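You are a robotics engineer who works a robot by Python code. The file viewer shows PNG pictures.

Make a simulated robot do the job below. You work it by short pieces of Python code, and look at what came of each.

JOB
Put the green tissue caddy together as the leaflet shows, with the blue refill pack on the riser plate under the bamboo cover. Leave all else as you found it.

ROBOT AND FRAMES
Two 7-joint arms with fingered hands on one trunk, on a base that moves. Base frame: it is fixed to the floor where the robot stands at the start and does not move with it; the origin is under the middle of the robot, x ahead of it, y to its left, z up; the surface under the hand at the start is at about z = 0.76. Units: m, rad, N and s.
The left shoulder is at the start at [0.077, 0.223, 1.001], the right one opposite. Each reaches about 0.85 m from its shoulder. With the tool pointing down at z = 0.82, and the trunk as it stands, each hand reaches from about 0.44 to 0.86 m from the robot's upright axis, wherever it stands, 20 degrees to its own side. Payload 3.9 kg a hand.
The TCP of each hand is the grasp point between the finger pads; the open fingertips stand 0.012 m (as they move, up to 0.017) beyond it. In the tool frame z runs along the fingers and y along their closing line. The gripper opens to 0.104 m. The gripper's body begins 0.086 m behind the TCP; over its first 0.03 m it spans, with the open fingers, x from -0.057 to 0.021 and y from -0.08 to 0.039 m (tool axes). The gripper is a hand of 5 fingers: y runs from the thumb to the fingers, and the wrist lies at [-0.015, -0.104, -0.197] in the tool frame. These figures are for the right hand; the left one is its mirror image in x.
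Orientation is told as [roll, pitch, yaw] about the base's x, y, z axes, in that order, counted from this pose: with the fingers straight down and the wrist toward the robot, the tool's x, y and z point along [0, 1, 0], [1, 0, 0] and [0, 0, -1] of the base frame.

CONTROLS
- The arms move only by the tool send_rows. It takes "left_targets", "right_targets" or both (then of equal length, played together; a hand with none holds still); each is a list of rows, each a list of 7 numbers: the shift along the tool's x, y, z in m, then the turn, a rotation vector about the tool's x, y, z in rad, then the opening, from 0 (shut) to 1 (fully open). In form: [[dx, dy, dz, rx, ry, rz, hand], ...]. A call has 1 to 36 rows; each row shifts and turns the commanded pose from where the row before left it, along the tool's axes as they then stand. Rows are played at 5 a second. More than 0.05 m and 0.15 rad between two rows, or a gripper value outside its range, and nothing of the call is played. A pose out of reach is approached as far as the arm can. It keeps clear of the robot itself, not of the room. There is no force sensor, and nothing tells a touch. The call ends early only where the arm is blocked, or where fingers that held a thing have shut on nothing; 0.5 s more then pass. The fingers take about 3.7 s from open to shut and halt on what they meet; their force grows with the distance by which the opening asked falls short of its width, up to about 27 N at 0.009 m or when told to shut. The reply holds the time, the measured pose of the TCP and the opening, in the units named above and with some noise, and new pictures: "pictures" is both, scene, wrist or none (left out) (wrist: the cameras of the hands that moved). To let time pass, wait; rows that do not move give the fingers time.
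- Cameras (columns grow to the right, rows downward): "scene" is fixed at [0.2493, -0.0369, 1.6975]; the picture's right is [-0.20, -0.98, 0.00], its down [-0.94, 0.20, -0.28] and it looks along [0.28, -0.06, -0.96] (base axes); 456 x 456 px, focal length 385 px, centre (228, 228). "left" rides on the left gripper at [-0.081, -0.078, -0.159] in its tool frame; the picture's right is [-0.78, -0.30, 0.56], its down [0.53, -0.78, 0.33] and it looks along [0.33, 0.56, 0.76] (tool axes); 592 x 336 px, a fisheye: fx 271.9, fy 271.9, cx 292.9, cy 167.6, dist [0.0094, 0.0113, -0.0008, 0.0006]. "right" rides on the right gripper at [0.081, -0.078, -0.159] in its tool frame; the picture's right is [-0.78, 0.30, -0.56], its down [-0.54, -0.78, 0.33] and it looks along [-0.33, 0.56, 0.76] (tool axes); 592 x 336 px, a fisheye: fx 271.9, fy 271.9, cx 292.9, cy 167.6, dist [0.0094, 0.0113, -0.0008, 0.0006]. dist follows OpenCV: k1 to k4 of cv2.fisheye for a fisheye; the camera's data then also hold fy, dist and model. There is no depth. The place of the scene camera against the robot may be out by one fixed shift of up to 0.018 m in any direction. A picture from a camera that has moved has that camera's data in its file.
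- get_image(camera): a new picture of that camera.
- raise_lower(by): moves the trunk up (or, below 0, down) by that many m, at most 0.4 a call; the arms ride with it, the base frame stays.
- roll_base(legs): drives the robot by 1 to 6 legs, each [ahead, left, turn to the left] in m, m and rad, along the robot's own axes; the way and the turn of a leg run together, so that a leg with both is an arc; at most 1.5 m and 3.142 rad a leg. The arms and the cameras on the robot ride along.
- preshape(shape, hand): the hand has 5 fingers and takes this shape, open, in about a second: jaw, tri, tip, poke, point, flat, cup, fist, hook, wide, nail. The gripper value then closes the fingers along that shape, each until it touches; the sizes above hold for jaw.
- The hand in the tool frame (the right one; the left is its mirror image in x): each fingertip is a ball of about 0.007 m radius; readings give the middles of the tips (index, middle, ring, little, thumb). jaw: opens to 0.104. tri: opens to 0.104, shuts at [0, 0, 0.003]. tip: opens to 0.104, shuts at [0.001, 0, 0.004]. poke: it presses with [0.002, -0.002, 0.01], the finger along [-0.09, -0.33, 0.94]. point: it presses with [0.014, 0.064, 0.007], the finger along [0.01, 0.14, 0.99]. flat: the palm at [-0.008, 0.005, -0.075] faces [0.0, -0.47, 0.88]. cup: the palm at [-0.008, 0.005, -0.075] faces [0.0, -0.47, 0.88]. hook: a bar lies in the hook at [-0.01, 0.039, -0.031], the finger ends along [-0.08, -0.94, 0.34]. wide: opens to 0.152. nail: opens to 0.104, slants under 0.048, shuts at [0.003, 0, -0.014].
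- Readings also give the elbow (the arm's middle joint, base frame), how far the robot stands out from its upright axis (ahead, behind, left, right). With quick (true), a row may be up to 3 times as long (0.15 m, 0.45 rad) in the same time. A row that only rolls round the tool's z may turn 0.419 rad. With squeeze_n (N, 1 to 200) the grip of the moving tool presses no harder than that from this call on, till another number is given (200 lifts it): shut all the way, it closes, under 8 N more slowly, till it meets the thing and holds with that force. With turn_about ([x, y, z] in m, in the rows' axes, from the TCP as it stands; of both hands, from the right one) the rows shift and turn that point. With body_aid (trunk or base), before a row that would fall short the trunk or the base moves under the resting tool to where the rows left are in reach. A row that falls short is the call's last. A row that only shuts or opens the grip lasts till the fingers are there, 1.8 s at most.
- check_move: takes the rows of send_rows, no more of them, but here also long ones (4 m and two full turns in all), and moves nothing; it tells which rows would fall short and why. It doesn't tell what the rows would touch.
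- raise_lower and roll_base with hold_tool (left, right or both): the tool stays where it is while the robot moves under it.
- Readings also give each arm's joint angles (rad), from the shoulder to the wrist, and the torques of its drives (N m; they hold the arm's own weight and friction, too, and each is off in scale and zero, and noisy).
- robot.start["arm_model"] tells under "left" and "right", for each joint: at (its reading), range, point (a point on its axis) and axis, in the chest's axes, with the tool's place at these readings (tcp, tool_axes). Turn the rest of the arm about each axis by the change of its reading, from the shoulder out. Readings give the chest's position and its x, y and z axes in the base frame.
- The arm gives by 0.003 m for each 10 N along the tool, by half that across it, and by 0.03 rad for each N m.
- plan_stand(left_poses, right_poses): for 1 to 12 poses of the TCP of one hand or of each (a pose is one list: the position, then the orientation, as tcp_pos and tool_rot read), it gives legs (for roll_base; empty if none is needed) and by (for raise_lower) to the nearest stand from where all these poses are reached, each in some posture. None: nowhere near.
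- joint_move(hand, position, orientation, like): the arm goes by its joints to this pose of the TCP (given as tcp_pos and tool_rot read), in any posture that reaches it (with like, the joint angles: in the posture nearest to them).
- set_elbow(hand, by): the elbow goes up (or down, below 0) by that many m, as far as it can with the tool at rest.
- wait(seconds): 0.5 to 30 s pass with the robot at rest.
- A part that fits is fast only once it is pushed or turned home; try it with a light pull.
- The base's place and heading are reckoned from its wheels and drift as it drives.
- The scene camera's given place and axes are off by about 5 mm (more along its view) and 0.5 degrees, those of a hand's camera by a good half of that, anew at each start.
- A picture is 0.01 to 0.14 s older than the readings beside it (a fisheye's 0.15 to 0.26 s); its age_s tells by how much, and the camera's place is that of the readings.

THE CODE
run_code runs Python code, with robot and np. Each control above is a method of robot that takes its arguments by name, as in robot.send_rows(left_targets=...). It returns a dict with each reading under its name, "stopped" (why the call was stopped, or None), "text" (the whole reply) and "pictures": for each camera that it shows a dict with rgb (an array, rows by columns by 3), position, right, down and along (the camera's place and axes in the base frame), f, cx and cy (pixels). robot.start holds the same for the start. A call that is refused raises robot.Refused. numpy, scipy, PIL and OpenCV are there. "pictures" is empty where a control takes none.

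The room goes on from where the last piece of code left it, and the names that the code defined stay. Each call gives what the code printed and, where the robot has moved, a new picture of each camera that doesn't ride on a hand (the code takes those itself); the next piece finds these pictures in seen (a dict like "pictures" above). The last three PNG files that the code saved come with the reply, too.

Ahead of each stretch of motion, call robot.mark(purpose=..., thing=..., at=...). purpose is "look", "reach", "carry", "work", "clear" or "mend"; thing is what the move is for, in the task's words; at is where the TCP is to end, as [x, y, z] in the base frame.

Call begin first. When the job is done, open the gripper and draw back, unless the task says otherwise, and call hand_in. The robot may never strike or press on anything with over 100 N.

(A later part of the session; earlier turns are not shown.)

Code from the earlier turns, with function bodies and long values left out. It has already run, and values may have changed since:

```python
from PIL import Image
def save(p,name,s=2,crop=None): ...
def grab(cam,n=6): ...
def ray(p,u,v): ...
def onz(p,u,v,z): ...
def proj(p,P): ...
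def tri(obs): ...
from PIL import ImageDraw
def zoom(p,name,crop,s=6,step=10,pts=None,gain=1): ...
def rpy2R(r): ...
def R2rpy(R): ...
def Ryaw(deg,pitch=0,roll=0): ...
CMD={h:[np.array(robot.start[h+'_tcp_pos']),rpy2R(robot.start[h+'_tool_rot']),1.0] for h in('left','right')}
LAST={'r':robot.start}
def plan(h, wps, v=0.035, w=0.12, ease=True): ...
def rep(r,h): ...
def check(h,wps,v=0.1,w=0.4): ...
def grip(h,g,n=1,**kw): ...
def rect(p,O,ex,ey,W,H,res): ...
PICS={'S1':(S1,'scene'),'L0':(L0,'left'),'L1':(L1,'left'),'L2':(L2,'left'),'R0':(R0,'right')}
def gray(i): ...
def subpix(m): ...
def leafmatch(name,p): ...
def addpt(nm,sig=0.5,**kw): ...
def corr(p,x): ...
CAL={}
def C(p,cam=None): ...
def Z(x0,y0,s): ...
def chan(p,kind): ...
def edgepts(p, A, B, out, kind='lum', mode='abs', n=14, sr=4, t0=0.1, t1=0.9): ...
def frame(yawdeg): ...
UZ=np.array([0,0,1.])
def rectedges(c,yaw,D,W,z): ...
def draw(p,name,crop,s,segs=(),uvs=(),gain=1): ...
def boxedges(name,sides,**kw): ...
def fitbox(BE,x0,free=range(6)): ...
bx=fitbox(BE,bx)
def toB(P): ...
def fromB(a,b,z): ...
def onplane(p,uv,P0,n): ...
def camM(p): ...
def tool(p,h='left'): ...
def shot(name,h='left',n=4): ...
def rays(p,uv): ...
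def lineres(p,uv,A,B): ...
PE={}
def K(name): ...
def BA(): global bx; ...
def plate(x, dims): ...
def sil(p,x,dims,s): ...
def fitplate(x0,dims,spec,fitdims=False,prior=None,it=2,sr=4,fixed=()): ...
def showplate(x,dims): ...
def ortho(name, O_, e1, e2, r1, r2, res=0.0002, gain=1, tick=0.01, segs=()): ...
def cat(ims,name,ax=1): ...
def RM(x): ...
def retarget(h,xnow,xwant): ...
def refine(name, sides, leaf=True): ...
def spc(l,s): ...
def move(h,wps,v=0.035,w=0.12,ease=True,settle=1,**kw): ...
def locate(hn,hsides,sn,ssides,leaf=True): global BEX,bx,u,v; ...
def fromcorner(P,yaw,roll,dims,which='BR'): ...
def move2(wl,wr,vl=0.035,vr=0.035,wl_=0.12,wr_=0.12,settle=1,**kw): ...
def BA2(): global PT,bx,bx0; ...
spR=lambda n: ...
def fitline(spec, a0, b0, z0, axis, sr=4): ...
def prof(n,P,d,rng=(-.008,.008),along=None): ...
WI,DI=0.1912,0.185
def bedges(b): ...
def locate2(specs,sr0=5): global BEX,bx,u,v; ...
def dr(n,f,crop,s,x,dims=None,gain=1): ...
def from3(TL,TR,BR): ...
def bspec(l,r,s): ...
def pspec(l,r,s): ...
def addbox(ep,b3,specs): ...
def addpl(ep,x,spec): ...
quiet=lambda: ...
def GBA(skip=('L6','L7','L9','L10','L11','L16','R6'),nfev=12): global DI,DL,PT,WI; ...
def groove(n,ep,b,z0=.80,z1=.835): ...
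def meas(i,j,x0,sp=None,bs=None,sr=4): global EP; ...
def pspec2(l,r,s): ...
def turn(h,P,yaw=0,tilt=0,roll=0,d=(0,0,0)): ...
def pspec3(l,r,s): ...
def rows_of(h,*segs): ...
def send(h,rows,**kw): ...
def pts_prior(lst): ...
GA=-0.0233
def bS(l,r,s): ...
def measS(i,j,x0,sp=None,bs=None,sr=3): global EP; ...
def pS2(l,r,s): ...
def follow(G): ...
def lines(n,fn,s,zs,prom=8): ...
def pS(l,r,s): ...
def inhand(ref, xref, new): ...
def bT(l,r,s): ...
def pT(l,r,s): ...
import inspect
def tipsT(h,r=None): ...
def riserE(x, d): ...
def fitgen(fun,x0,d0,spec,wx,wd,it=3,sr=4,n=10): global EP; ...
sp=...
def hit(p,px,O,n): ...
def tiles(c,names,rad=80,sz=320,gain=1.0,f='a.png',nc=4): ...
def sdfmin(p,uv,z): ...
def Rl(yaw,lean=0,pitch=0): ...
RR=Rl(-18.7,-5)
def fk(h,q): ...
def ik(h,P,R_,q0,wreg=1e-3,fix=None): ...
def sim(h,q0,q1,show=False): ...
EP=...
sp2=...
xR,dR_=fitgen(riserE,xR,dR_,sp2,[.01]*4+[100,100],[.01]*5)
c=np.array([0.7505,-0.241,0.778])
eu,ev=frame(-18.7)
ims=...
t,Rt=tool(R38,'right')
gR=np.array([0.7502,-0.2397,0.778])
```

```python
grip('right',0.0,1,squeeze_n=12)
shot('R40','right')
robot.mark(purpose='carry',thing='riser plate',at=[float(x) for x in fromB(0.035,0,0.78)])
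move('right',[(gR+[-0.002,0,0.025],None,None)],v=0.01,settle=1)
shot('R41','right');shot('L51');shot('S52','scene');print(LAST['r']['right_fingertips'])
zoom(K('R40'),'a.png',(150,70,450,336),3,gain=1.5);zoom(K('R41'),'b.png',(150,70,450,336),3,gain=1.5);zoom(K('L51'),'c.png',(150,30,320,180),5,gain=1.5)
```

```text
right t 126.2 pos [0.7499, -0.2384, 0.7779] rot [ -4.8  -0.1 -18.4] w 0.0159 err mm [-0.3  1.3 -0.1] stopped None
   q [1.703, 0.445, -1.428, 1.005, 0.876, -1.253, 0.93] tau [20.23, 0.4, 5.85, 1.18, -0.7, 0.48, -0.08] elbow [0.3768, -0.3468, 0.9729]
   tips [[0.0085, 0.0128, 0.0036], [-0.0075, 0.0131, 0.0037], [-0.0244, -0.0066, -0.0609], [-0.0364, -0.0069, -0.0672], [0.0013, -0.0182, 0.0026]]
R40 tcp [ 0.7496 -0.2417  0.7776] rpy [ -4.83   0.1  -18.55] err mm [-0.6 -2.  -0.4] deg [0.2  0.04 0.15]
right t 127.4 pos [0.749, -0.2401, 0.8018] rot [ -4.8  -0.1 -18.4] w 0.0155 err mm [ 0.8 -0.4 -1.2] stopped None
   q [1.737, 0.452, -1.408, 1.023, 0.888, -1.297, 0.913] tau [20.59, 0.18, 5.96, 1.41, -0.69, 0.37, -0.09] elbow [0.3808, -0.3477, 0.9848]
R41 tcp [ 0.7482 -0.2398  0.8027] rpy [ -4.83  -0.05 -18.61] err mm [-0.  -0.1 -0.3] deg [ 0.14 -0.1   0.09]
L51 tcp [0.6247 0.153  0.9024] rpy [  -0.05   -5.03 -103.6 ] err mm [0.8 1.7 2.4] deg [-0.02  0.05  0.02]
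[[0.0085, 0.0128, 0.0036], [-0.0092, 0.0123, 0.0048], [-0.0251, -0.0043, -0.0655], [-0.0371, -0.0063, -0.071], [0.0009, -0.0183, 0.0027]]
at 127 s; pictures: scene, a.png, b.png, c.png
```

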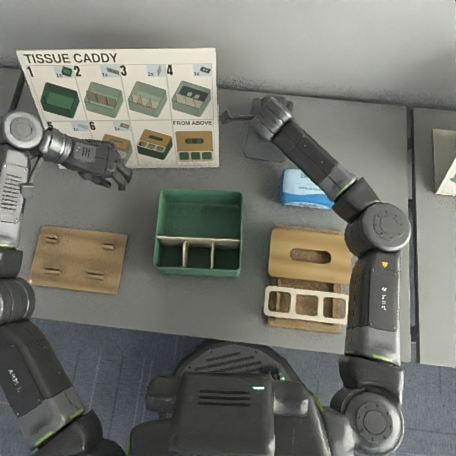

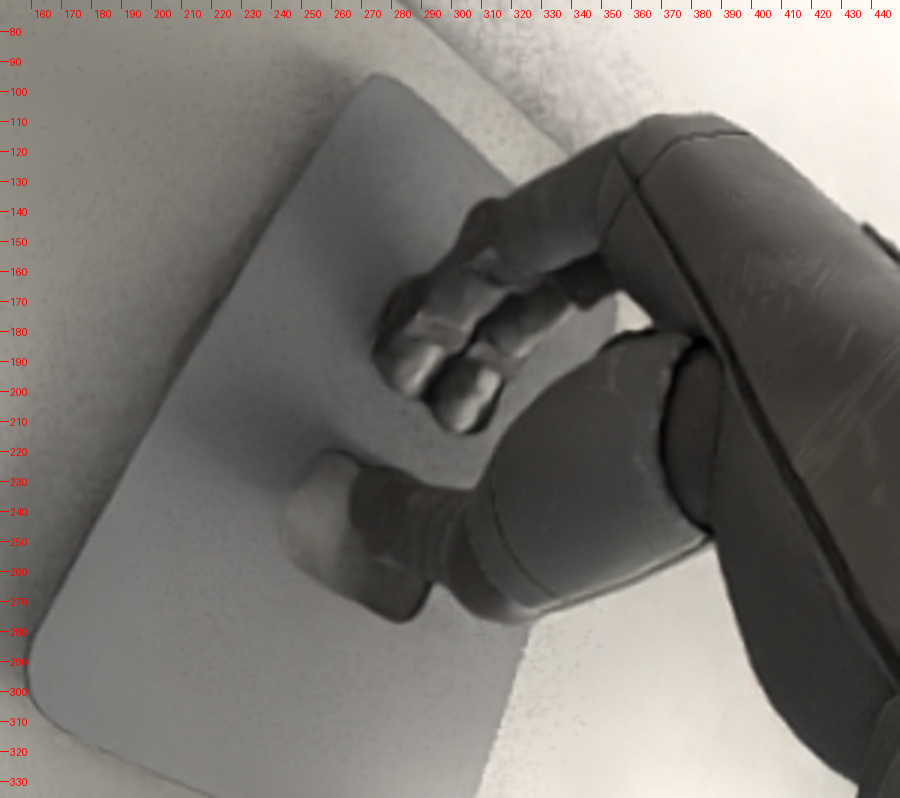

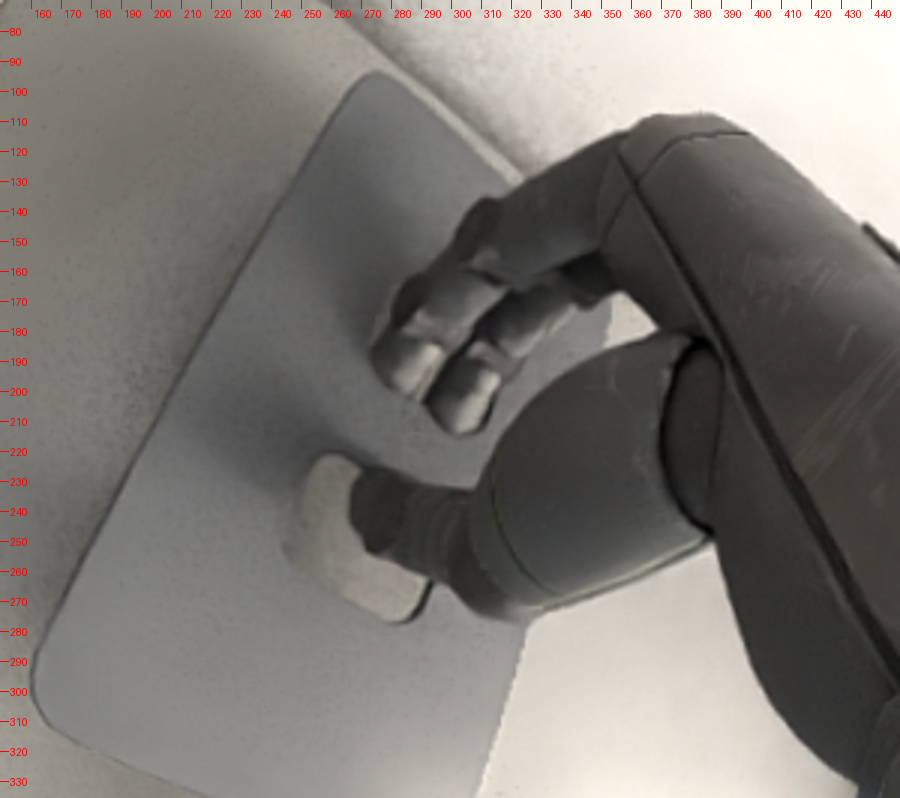

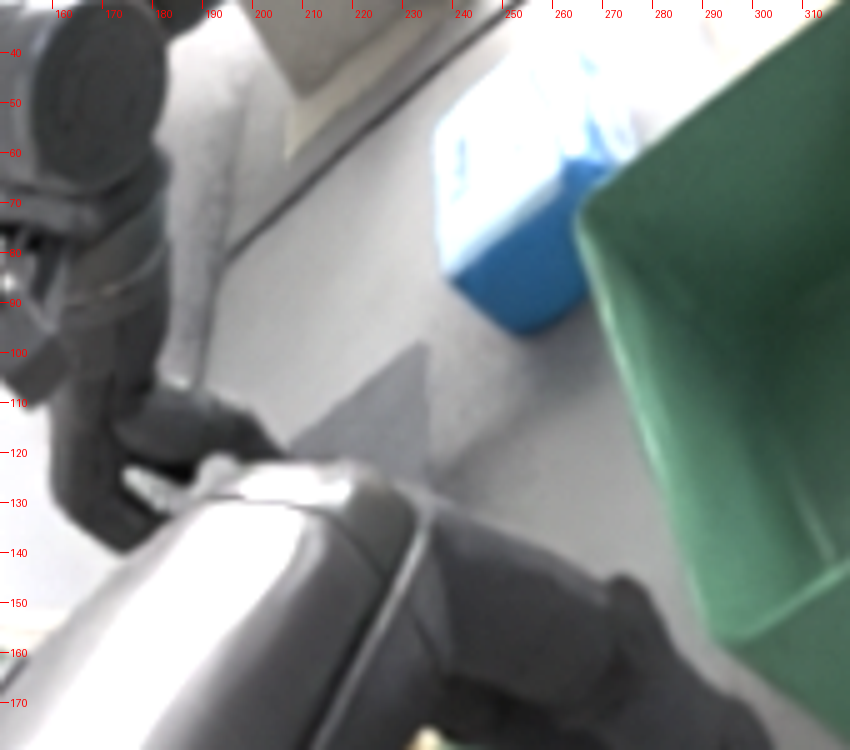

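```python
dRi=np.array([.1755,.106,.025,.028,.04])
def spR(n): return [(n,'far',.12,.5,'lum','abs'),(n,'left',.1,.9,'lum','abs'),(n,'right',.65,.82,'lum','abs'),(n,'near',.62,.9,'lum','abs'),(n,'n_near',.25,.7,'lum','abs'),(n,'n_left',.3,.75,'lum','abs')]
t,Rt=tool(R41,'right')
x41,_=fitgen(riserE,[*(t+[-0.002,0.001,0]),-20.5,0,0],dRi,spR('R41'),[.01]*6,[100]*5,sr=5)
draw(K('R41'),'a.png',(150,70,450,336),3,list(riserE(x41,dRi).values()),np.vstack([e[2] for e in EP]),gain=1.5)
print(Rt.T@(x41[:3]-t))
AC=(GA+0.0015+DI/2)/2;print(AC)
xw=np.array([*fromB(AC,0,0.880),bx[2]+90,0,0])
p,R_=retarget('right',x41,xw);print(p,np.degrees(R2rpy(R_)))
assert abs(x41[4])<4 and abs(x41[5])<4
c0=CMD['right'][0]
move('right',[(c0+[-0.012,0,0.05],None,None),([0.70,-0.232,0.885],Rl(-10,-5),None),([0.61,-0.18,0.895],Rl(22,-5),None),(p+[0.003,-0.02,0.015],R_,None),(p,R_,None)],v=0.025,w=0.11,settle=2)
shot('R42','right');shot('L52');shot('S53','scene')
save(K('R42'),'b.png');zoom(K('L52'),'c.png',(200,0,470,200),4,gain=1.3)
```

```text
pose [  0.7469  -0.2393   0.8046 -19.8882   0.3974   1.7869] dims [0.1755 0.106  0.025  0.028  0.04  ] sd [0.0001 0.0002 0.0004 0.2142 0.3352 0.3755 0.     0.     0.     0.     0.    ]
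[('R41', 'far', 10, -0.02), ('R41', 'left', 10, -0.43), ('R41', 'right', 10, 0.07), ('R41', 'near', 5, 0.5), ('R41', 'n_near', 7, -0.1), ('R41', 'n_left', 8, 0.73)]
[-0.0000054  -0.00131869 -0.00184857]
0.03509775691198685
[ 0.53427647 -0.02163099  0.87842424] [-6.79480811 -0.3601082  77.26531956]
right t 129.6 pos [0.6192, -0.1849, 0.8938] rot [-5.3 -0.1 19. ] w 0.0 err mm [  84.9 -163.3   15.4] stopped stopped in row 10 (right hand): the held thing left the tool; the commanded pose is now the measured one
   q [1.819, 0.768, -1.295, 1.695, 1.185, -1.349, 0.559] tau [15.36, -0.31, 7.21, 0.43, -0.41, 0.72, -0.03] elbow [0.326, -0.4353, 1.0078]
t: 129.6
left_tcp_pos: [0.6244, 0.1522, 0.9017]
left_tool_rot: [0.0, -0.088, -1.811]
left_gripper_width: 0.0186
left_shape: tri
left_fingertips: [[-0.009, 0.0155, 0.0038], [0.0088, 0.0151, 0.0035], [0.0253, -0.0074, -0.0552], [0.0376, -0.0091, -0.0619], [0.0005, -0.0166, 0.0025]]
left_joint angles: [1.88, 0.452, -1.351, 0.808, 2.173, -1.663, -1.344]
left_joint torques: [18.12, -0.03, 4.05, 0.5, 0.88, 0.22, -0.17]
left_elbow: [0.3782, 0.3468, 1.0283]
right_tcp_pos: [0.6192, -0.1849, 0.8938]
right_tool_rot: [-0.093, -0.002, 0.331]
right_gripper_width: 0.0
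right_shape: tri
right_fingertips: [[0.0087, 0.0047, 0.004], [-0.0086, 0.0024, 0.0032], [-0.0246, -0.0073, -0.0567], [-0.0357, -0.0093, -0.0632], [0.0007, -0.0081, 0.0031]]
right_joint angles: [1.819, 0.768, -1.295, 1.695, 1.185, -1.349, 0.559]
right_joint torques: [15.36, -0.31, 7.21, 0.43, -0.41, 0.72, -0.03]
right_elbow: [0.326, -0.4353, 1.0078]
right joints allow a turn about the tool's z of: [2.618, -1.92]
trunk travel left (down, up): [-0.133, 0.259]
robot x, y, heading: [0.0016, 0.0019, -0.001]
stands out: [0.721, 0.436, 0.417, 0.511]
chest position: [0.0418, 0.0005, 1.0097]
chest axes: [[0.9711, 0.0001, -0.2387], [0.0, 1.0, 0.0003], [0.2387, -0.0002, 0.9711]]
stopped in row 10 (right hand): the held thing left the tool; the commanded pose is now the measured one
R42 tcp [ 0.6178 -0.1852  0.8935] rpy [-5.34 -0.12 18.88] err mm [  83.5 -163.5   15.1] deg [  0.83   1.3  -58.38]
L52 tcp [0.6244 0.1528 0.9025] rpy [  -0.04   -5.02 -103.6 ] err mm [0.5 1.4 2.5] deg [-0.01  0.05  0.02]
at 130 s; pictures: scene, a.png, b.png, c.png
```

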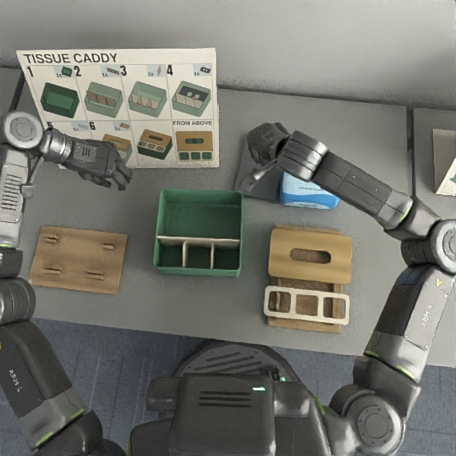

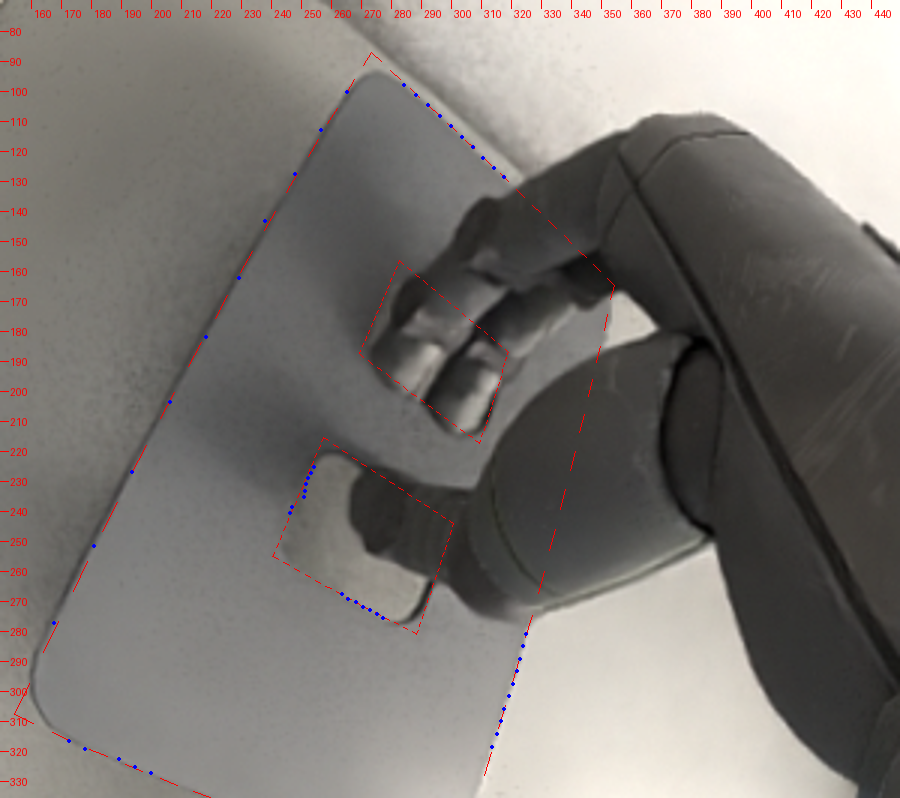

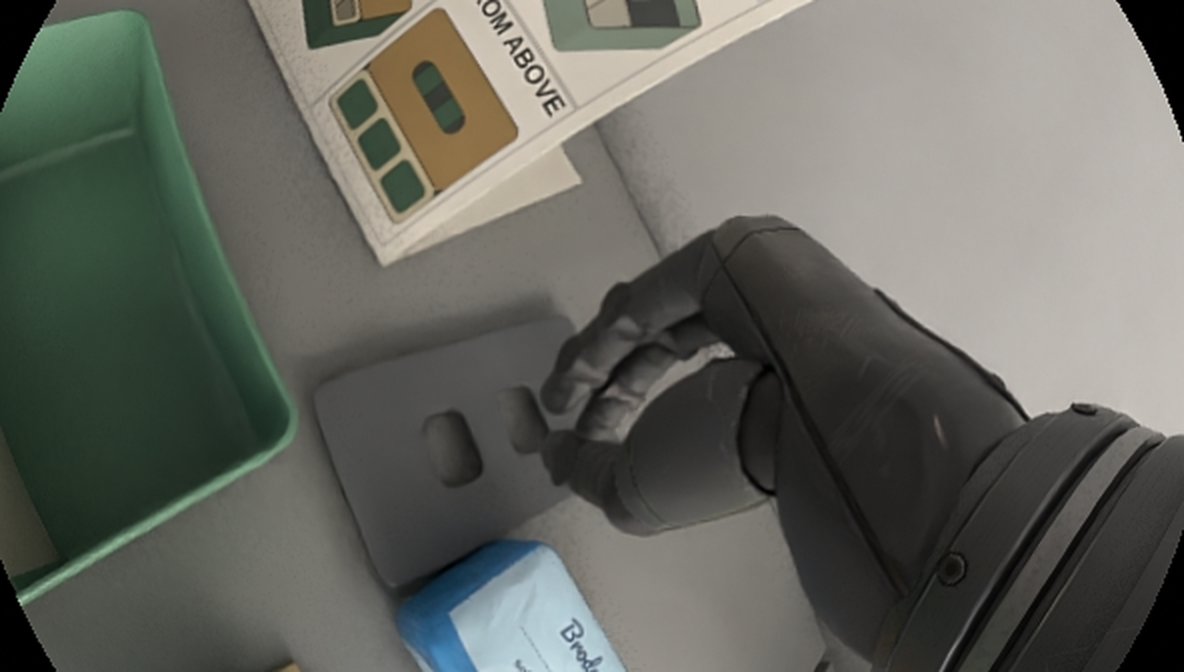

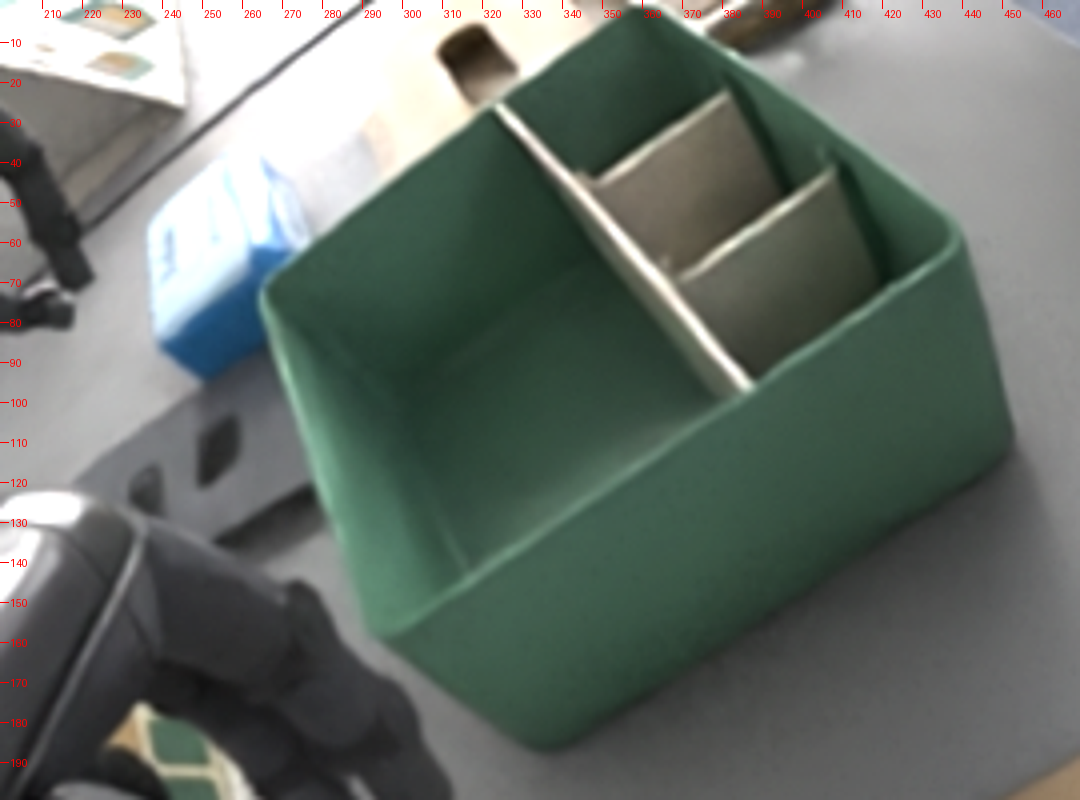

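```python
r=LAST['r'];t,Rt=tool(R42,'right');CMD['right']=[(t+np.array(r['right_tcp_pos']))/2,Rt,0.0]
def balls(n,h,crop,s,f,r=None,gain=1.6,pic=None,cam=None):
    p=cam or K(n);r=r or PICS[n][0]['r'];t,Rt=tool(pic or PICS[n][0],h)
    zoom(p,f,crop,s,gain=gain);im=Image.open(f);d=ImageDraw.Draw(im)
    for x in np.array(r[h+'_fingertips'])[[0,1,4]]:
        P=t+Rt@x;w=P-p['position'];e1=np.cross(w,UZ);e1/=np.linalg.norm(e1);e2=np.cross(w,e1);e2/=np.linalg.norm(e2)
        for a in np.linspace(0,6.28,24):
            q=(proj(p,P+.007*(np.cos(a)*e1+np.sin(a)*e2))-crop[:2]+.5)*s;d.ellipse([*(q-1),*(q+1)],fill='red')
    im.save(f);return np.array(im)
cat([balls(n,'right',(245,155,325,280),6,'a.png') for n in ['R39','R41','R42']],'a.png')
cat([balls('L52','right',(170,30,250,110),8,'b.png',pic=R42,gain=1.3),balls('L49','right',(215,0,295,80),8,'b.png',pic=R36,gain=1.3)],'b.png')
c=onz(K('R42'),243,217,0.778);print(c);eu,ev=frame(-22)
ims=[ortho(n,c,-ev,eu,(-.1,.1),(-.13,.11),res=0.0004,gain=1.6,tick=0.02) for n in ['R42','L52','S53']]
cat(ims,'c.png')
```

```text
[ 0.65187576 -0.19536772  0.778     ]
at 130 s; pictures: a.png, b.png, c.png
```

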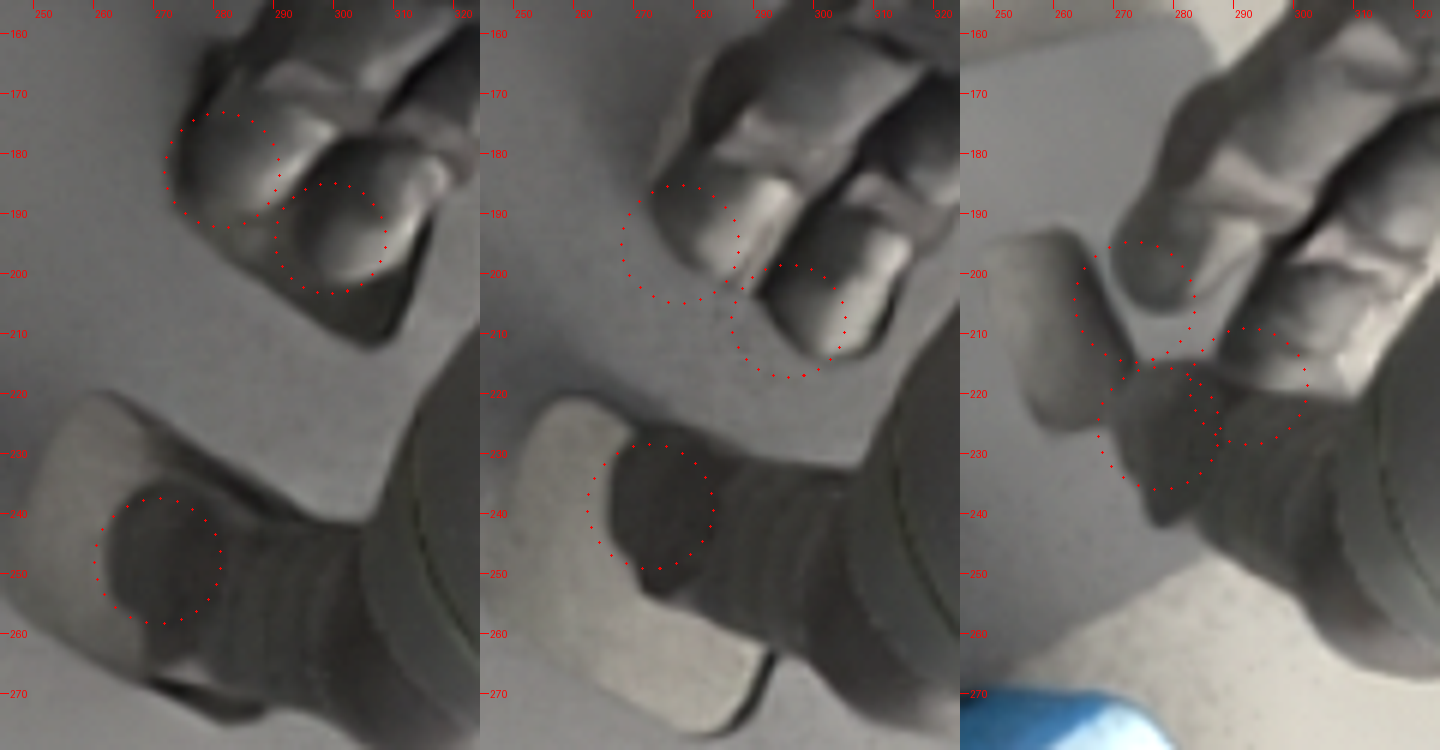

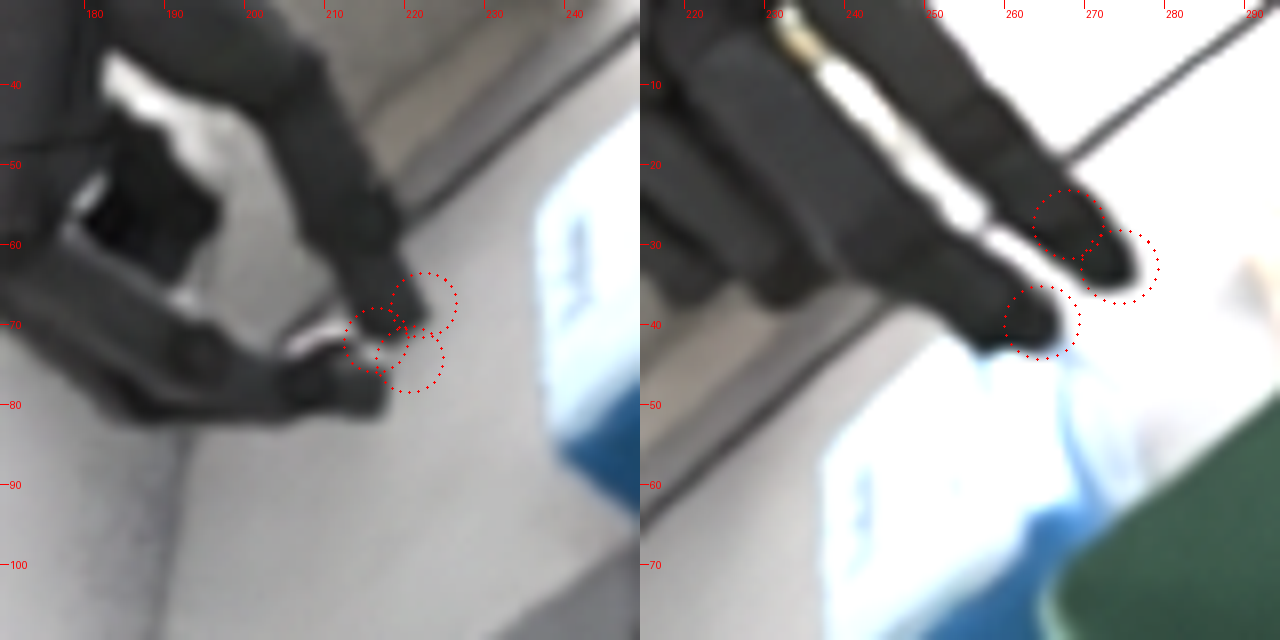

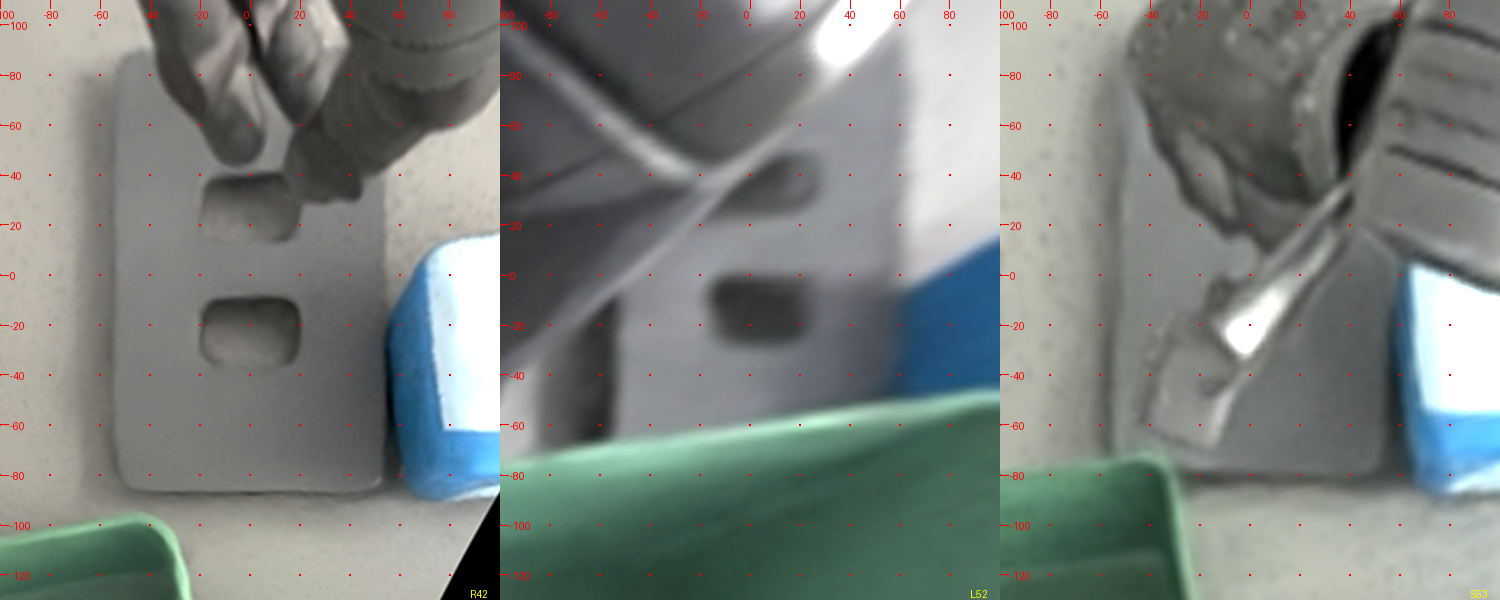

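```python
shot('R43','right');shot('L53');shot('S54','scene')
locate2({'L53':[('ileft',.1,.9),('far',.15,.85),('right',.15,.85),('inear',.3,.9)],'R43':[('iright',.12,.5),('far',.15,.85),('left',.72,.92)],'S54':[('far',.1,.8),('right',.35,.9),('inear',.1,.9),('left',.1,.93)]},sr0=4)
c=np.array([0.654,-0.196,0.778]);eu,ev=frame(-22)
cat([ortho(n,c,-ev,eu,(-.1,.1),(-.13,.11),res=0.0004,gain=1.6,tick=0.02) for n in ['R43','L53','S54']],'c.png')
cat([balls('L53','right',(170,30,250,110),8,'b.png',pic=R43,gain=1.3),balls('R43','right',(250,170,330,250),8,'b.png')],'b.png')
t,Rt=tool(R36,'right');t2,Rt2=tool(L47,'left')
cat([ortho('L49',t+Rt[:,1]*0.025,-Rt[:,0],-Rt[:,2],(-.04,.08),(-.02,.1),res=0.0002,gain=2),ortho('R34',t2+Rt2[:,1]*0.025,Rt2[:,0],-Rt2[:,2],(-.04,.08),(-.02,.1),res=0.0002,gain=1.5)],'a.png')
```

```text
R43 tcp [ 0.6178 -0.1852  0.8935] rpy [-5.34 -0.12 18.88] err mm [-0.7 -0.1 -0.2] deg [0. 0. 0.]
L53 tcp [0.6244 0.1528 0.9025] rpy [  -0.04   -5.02 -103.6 ] err mm [0.5 1.4 2.5] deg [-0.01  0.05  0.02]
L53 8
R43 1
box [  0.4999  -0.0152 -13.7431] [('L53', [0.3, 0.0, 0.5, -0.0, -2.3, 1.4]), ('R43', [-0.1, -0.9, 0.7, -3.1, 9.4, 9.2])] [('L53', 'ileft', 10, 0.05), ('L53', 'far', 10, -0.4), ('L53', 'right', 10, 0.08), ('L53', 'inear', 10, -0.26), ('R43', 'iright', 7, -0.07), ('R43', 'left', 5, -0.14), ('S54', 'far', 10, 0.06), ('S54', 'right', 10, -0.02), ('S54', 'inear', 10, -0.21), ('S54', 'left', 10, -0.8)]
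at 130 s; pictures: c.png, b.png, a.png
```

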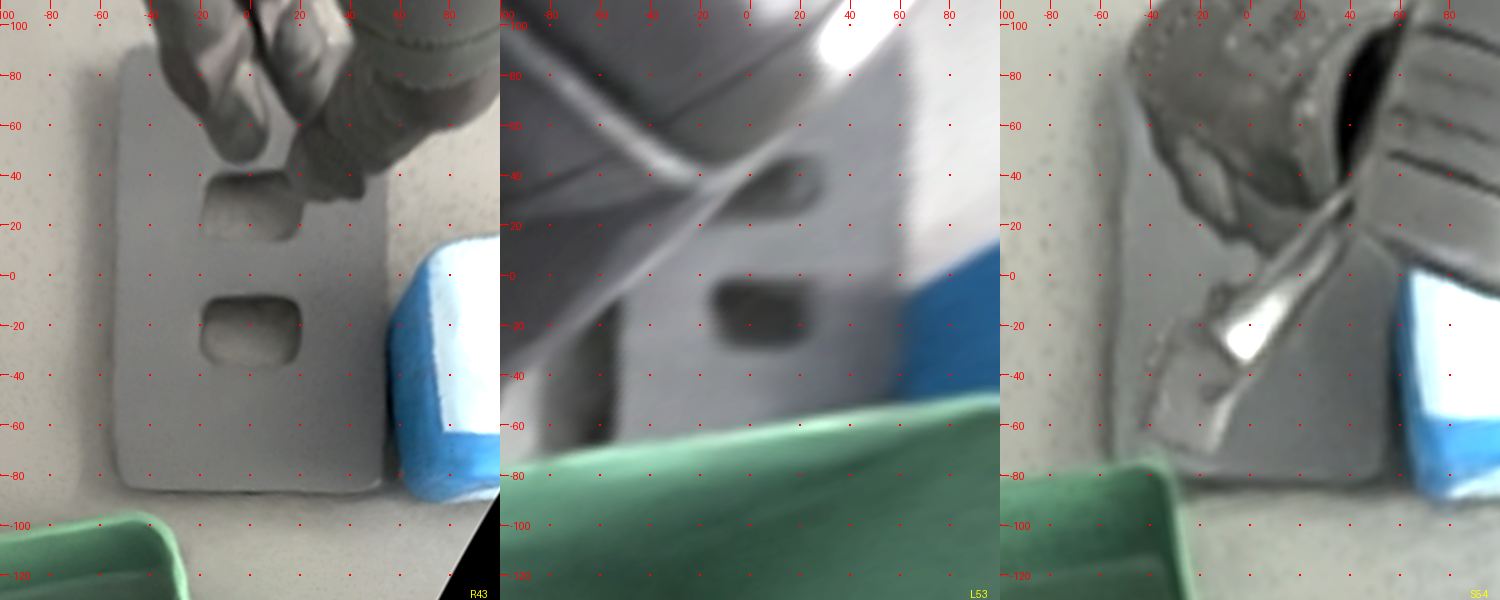

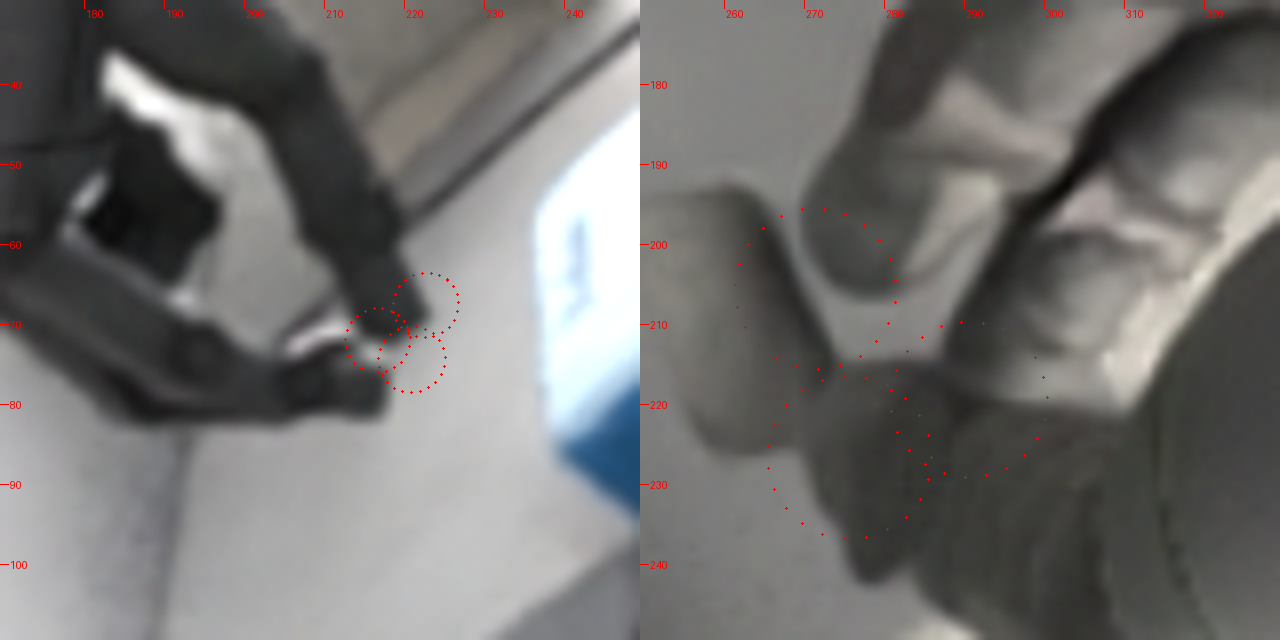

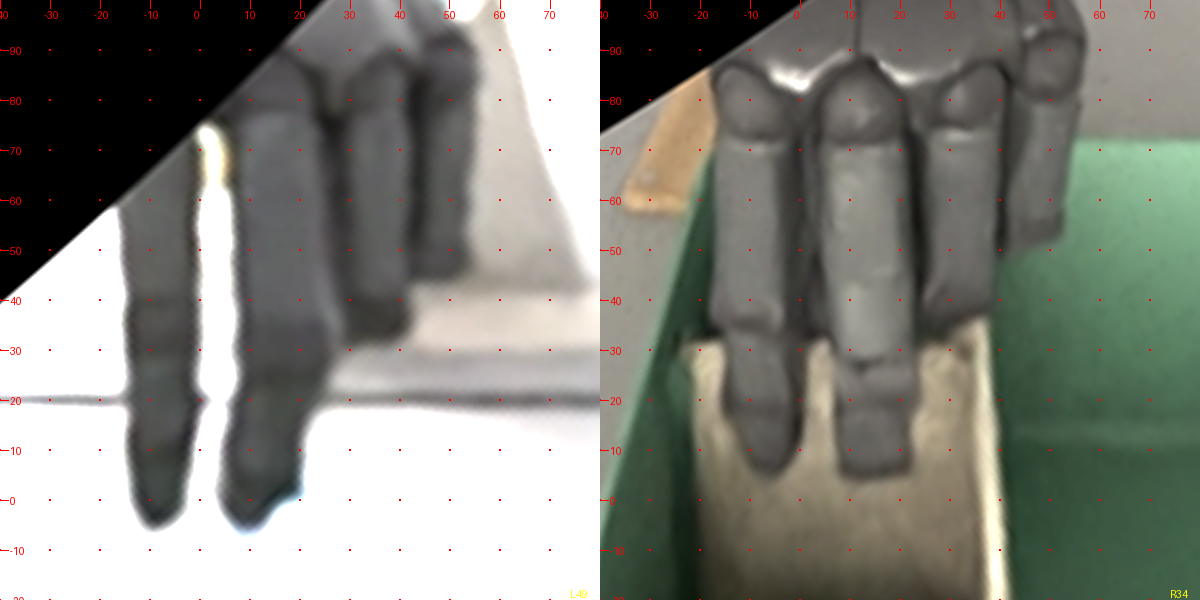

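```python
bx[:3]=[0.4998,-0.0145,-13.9347];u,v=frame(bx[2]);PE.pop('R43')
gR=np.array([0.658,-0.199,0.775]);RR=Rl(-22,-3,-3)
robot.mark(purpose='mend',thing='riser plate',at=[float(x) for x in gR])
move('right',[(gR+[-0.006,0.002,0.07],Rl(-18,-3,-3),0.33),(gR+[0,0,0.028],RR,0.33)],v=0.025,w=0.13,settle=2)
shot('R44','right');shot('L54');shot('S55','scene');print(LAST['r']['right_fingertips'])
c=np.array([*gR[:2],0.778])
cat([ortho(n,c,-ev,eu,(-.1,.1),(-.13,.11),res=0.0004,gain=1.6,tick=0.01) for n in ['R44','L54','S55']],'c.png')
q=proj(K('L54'),CMD['right'][0]).astype(int)
balls('L54','right',(q[0]-50,q[1]-50,q[0]+50,q[1]+40),9,'b.png',pic=R44,gain=1.3);save(K('R44'),'a.png')
```

```text
right t 132.0 pos [0.6582, -0.1989, 0.8031] rot [ -3.2  -2.9 -21.6] w 0.0359 err mm [0.2 0.1 0.1] stopped None
   q [1.691, 0.609, -1.414, 1.574, 0.785, -1.527, 1.297] tau [16.93, 0.21, 7.04, 1.32, -0.89, 0.29, -0.11] elbow [0.3548, -0.3926, 0.9711]
R44 tcp [ 0.6576 -0.1973  0.8022] rpy [ -3.11  -2.87 -21.65] err mm [-0.4  1.7 -0.8] deg [-0.06  0.17  0.34]
L54 tcp [0.6246 0.1528 0.9025] rpy [  -0.03   -5.02 -103.61] err mm [0.6 1.5 2.5] deg [-0.02  0.03  0.01]
[[0.0094, 0.0236, 0.0036], [-0.0079, 0.0243, 0.0039], [-0.0246, -0.0073, -0.0567], [-0.0357, -0.0093, -0.0632], [0.0002, -0.0246, 0.0032]]
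at 132 s; pictures: scene, c.png, b.png, a.png
```

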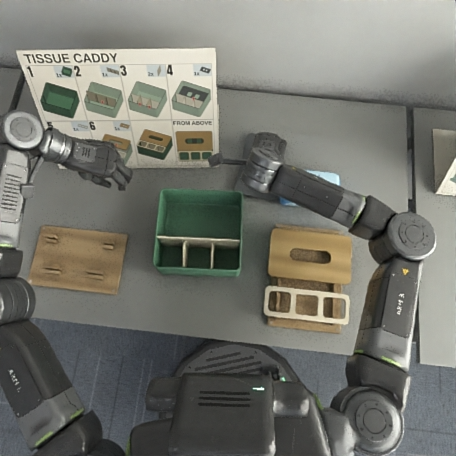

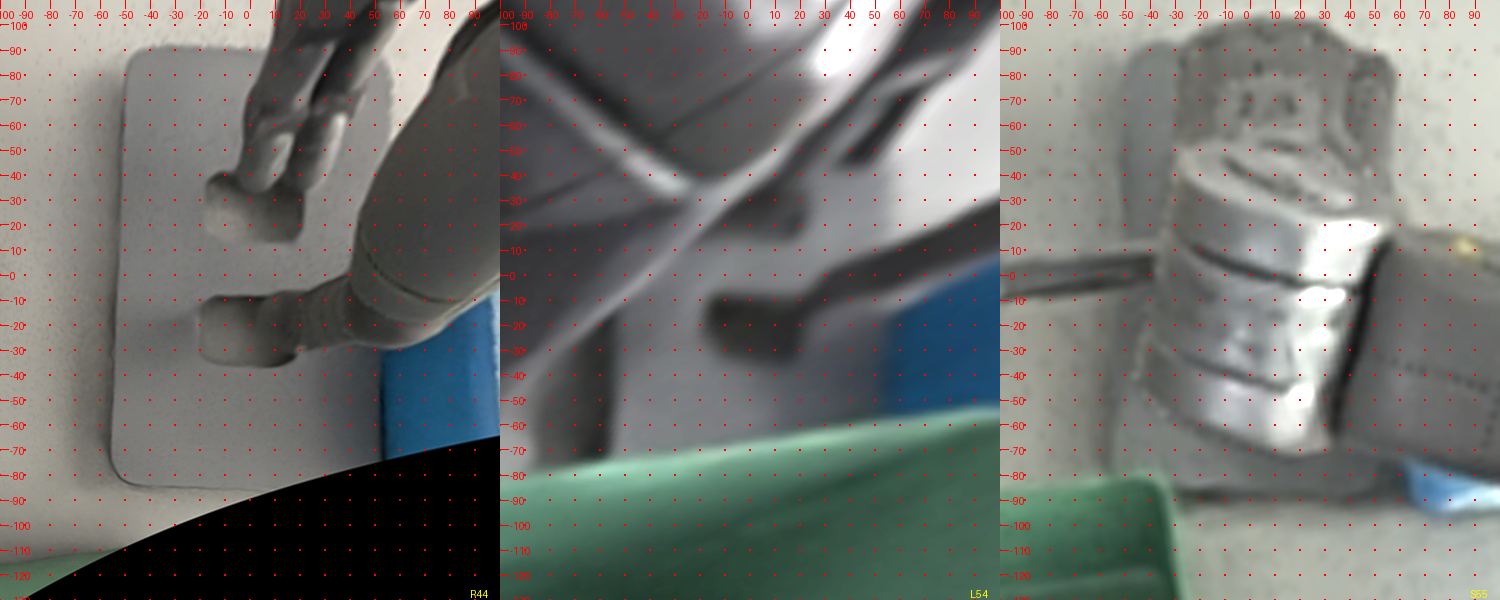

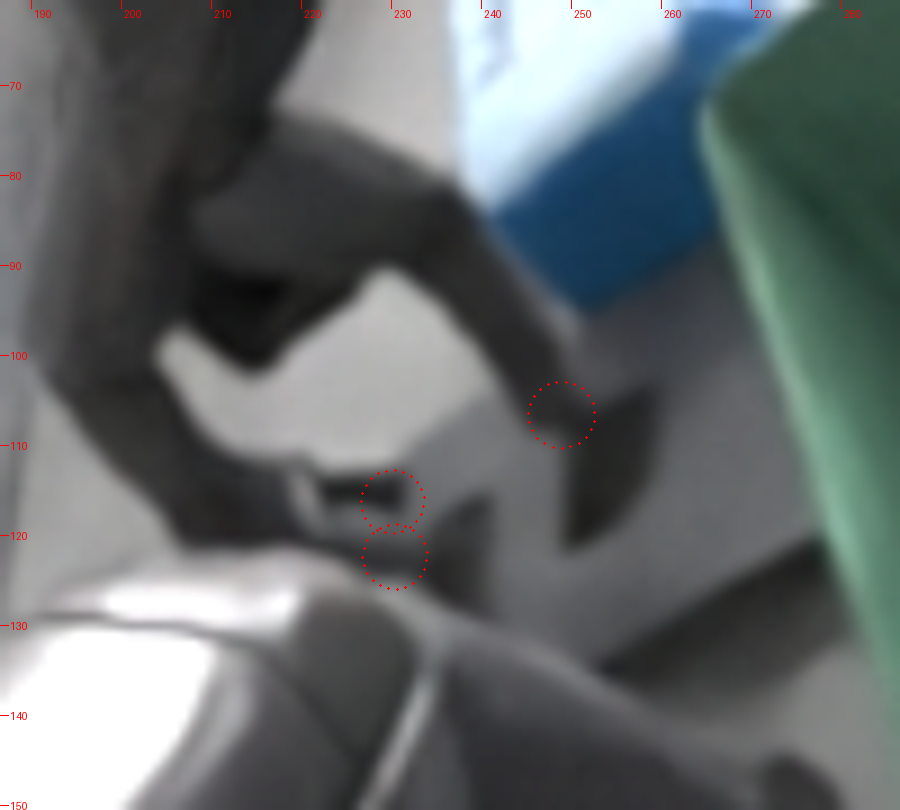

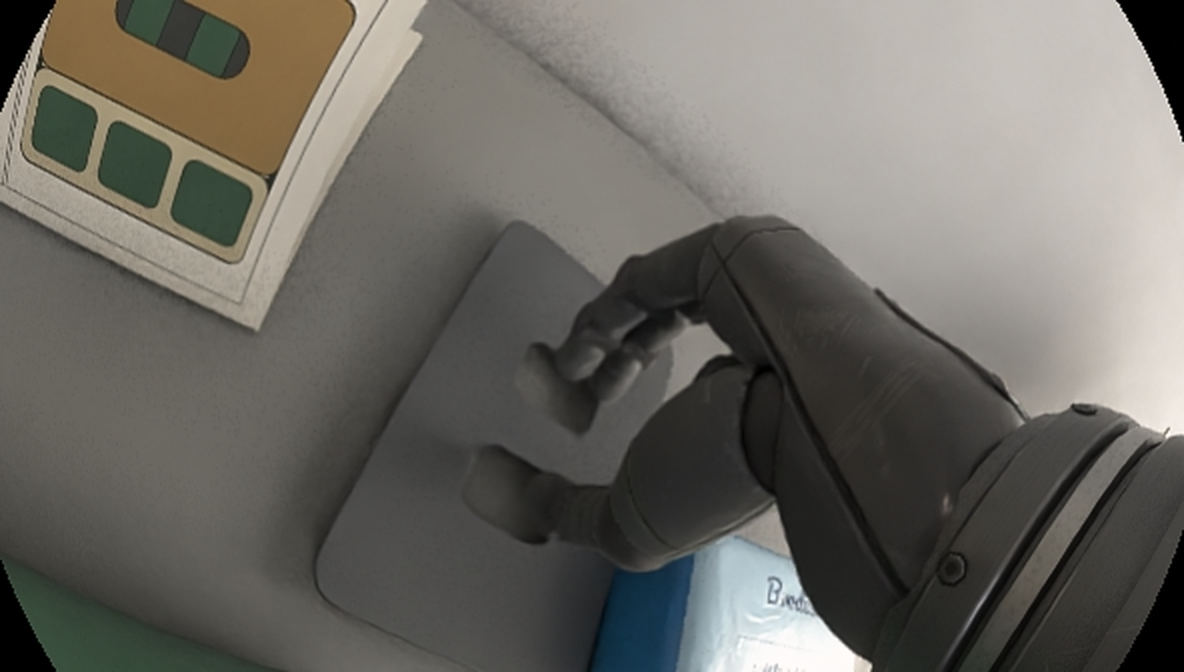

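```python
gR=c+0.0035*eu-0.001*ev;gR[2]=0.777;RR=Rl(-23.5,-3,-3)
move('right',[(gR+[0,0,0.016],RR,0.31),(gR,None,None)],v=0.008,settle=0)
shot('R45','right');shot('L55');print(LAST['r']['right_fingertips'])
move('right',[(gR-[0,0,0.0045],None,None)],v=0.003,settle=1)
shot('R46','right');shot('L56');print(LAST['r']['right_fingertips'])
cat([balls(n,'right',(235,145,335,290),6,'a.png') for n in ['R45','R46']],'a.png')
cat([balls(n,'right',(190,60,280,150),8,'b.png',pic=p_,gain=1.4) for n,p_ in [('L55',R45),('L56',R46)]],'b.png')
```

```text
right t 133.7 pos [0.6619, -0.2, 0.7772] rot [ -3.   -3.2 -23.2] w 0.0342 err mm [1.  1.2 0.2] stopped None
   q [1.646, 0.599, -1.426, 1.55, 0.737, -1.503, 1.337] tau [16.64, -0.69, 6.32, 1.14, -0.93, 0.29, -0.02] elbow [0.3568, -0.3912, 0.9601]
R45 tcp [ 0.662  -0.2012  0.7763] rpy [ -3.15  -3.28 -23.25] err mm [ 1.2  0.  -0.7] deg [-0.25 -0.2   0.24]
L55 tcp [0.6245 0.1529 0.9024] rpy [  -0.04   -5.03 -103.61] err mm [0.6 1.5 2.4] deg [-0.02  0.04  0.01]
[[0.0094, 0.0236, 0.0036], [-0.0079, 0.0243, 0.0039], [-0.0246, -0.0073, -0.0567], [-0.0357, -0.0093, -0.0632], [-0.0001, -0.0242, 0.0023]]
right t 134.6 pos [0.6619, -0.1995, 0.7733] rot [ -3.   -3.3 -23.3] w 0.0342 err mm [1.  1.7 0.8] stopped None
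   q [1.639, 0.597, -1.428, 1.548, 0.73, -1.499, 1.34] tau [16.41, -0.44, 6.19, 0.58, -0.74, 0.25, -0.03] elbow [0.3552, -0.3921, 0.9571]
R46 tcp [ 0.6616 -0.2002  0.7737] rpy [ -3.1   -3.31 -23.43] err mm [0.7 1.  1.2] deg [-0.21 -0.24  0.06]
L56 tcp [0.6244 0.153  0.9026] rpy [  -0.03   -5.03 -103.6 ] err mm [0.4 1.6 2.6] deg [-0.03  0.03  0.02]
[[0.0094, 0.0236, 0.0036], [-0.008, 0.0234, 0.0045], [-0.0246, -0.0073, -0.0567], [-0.0357, -0.0093, -0.0632], [-0.0001, -0.0242, 0.0023]]
at 135 s; pictures: scene, a.png, b.png
```

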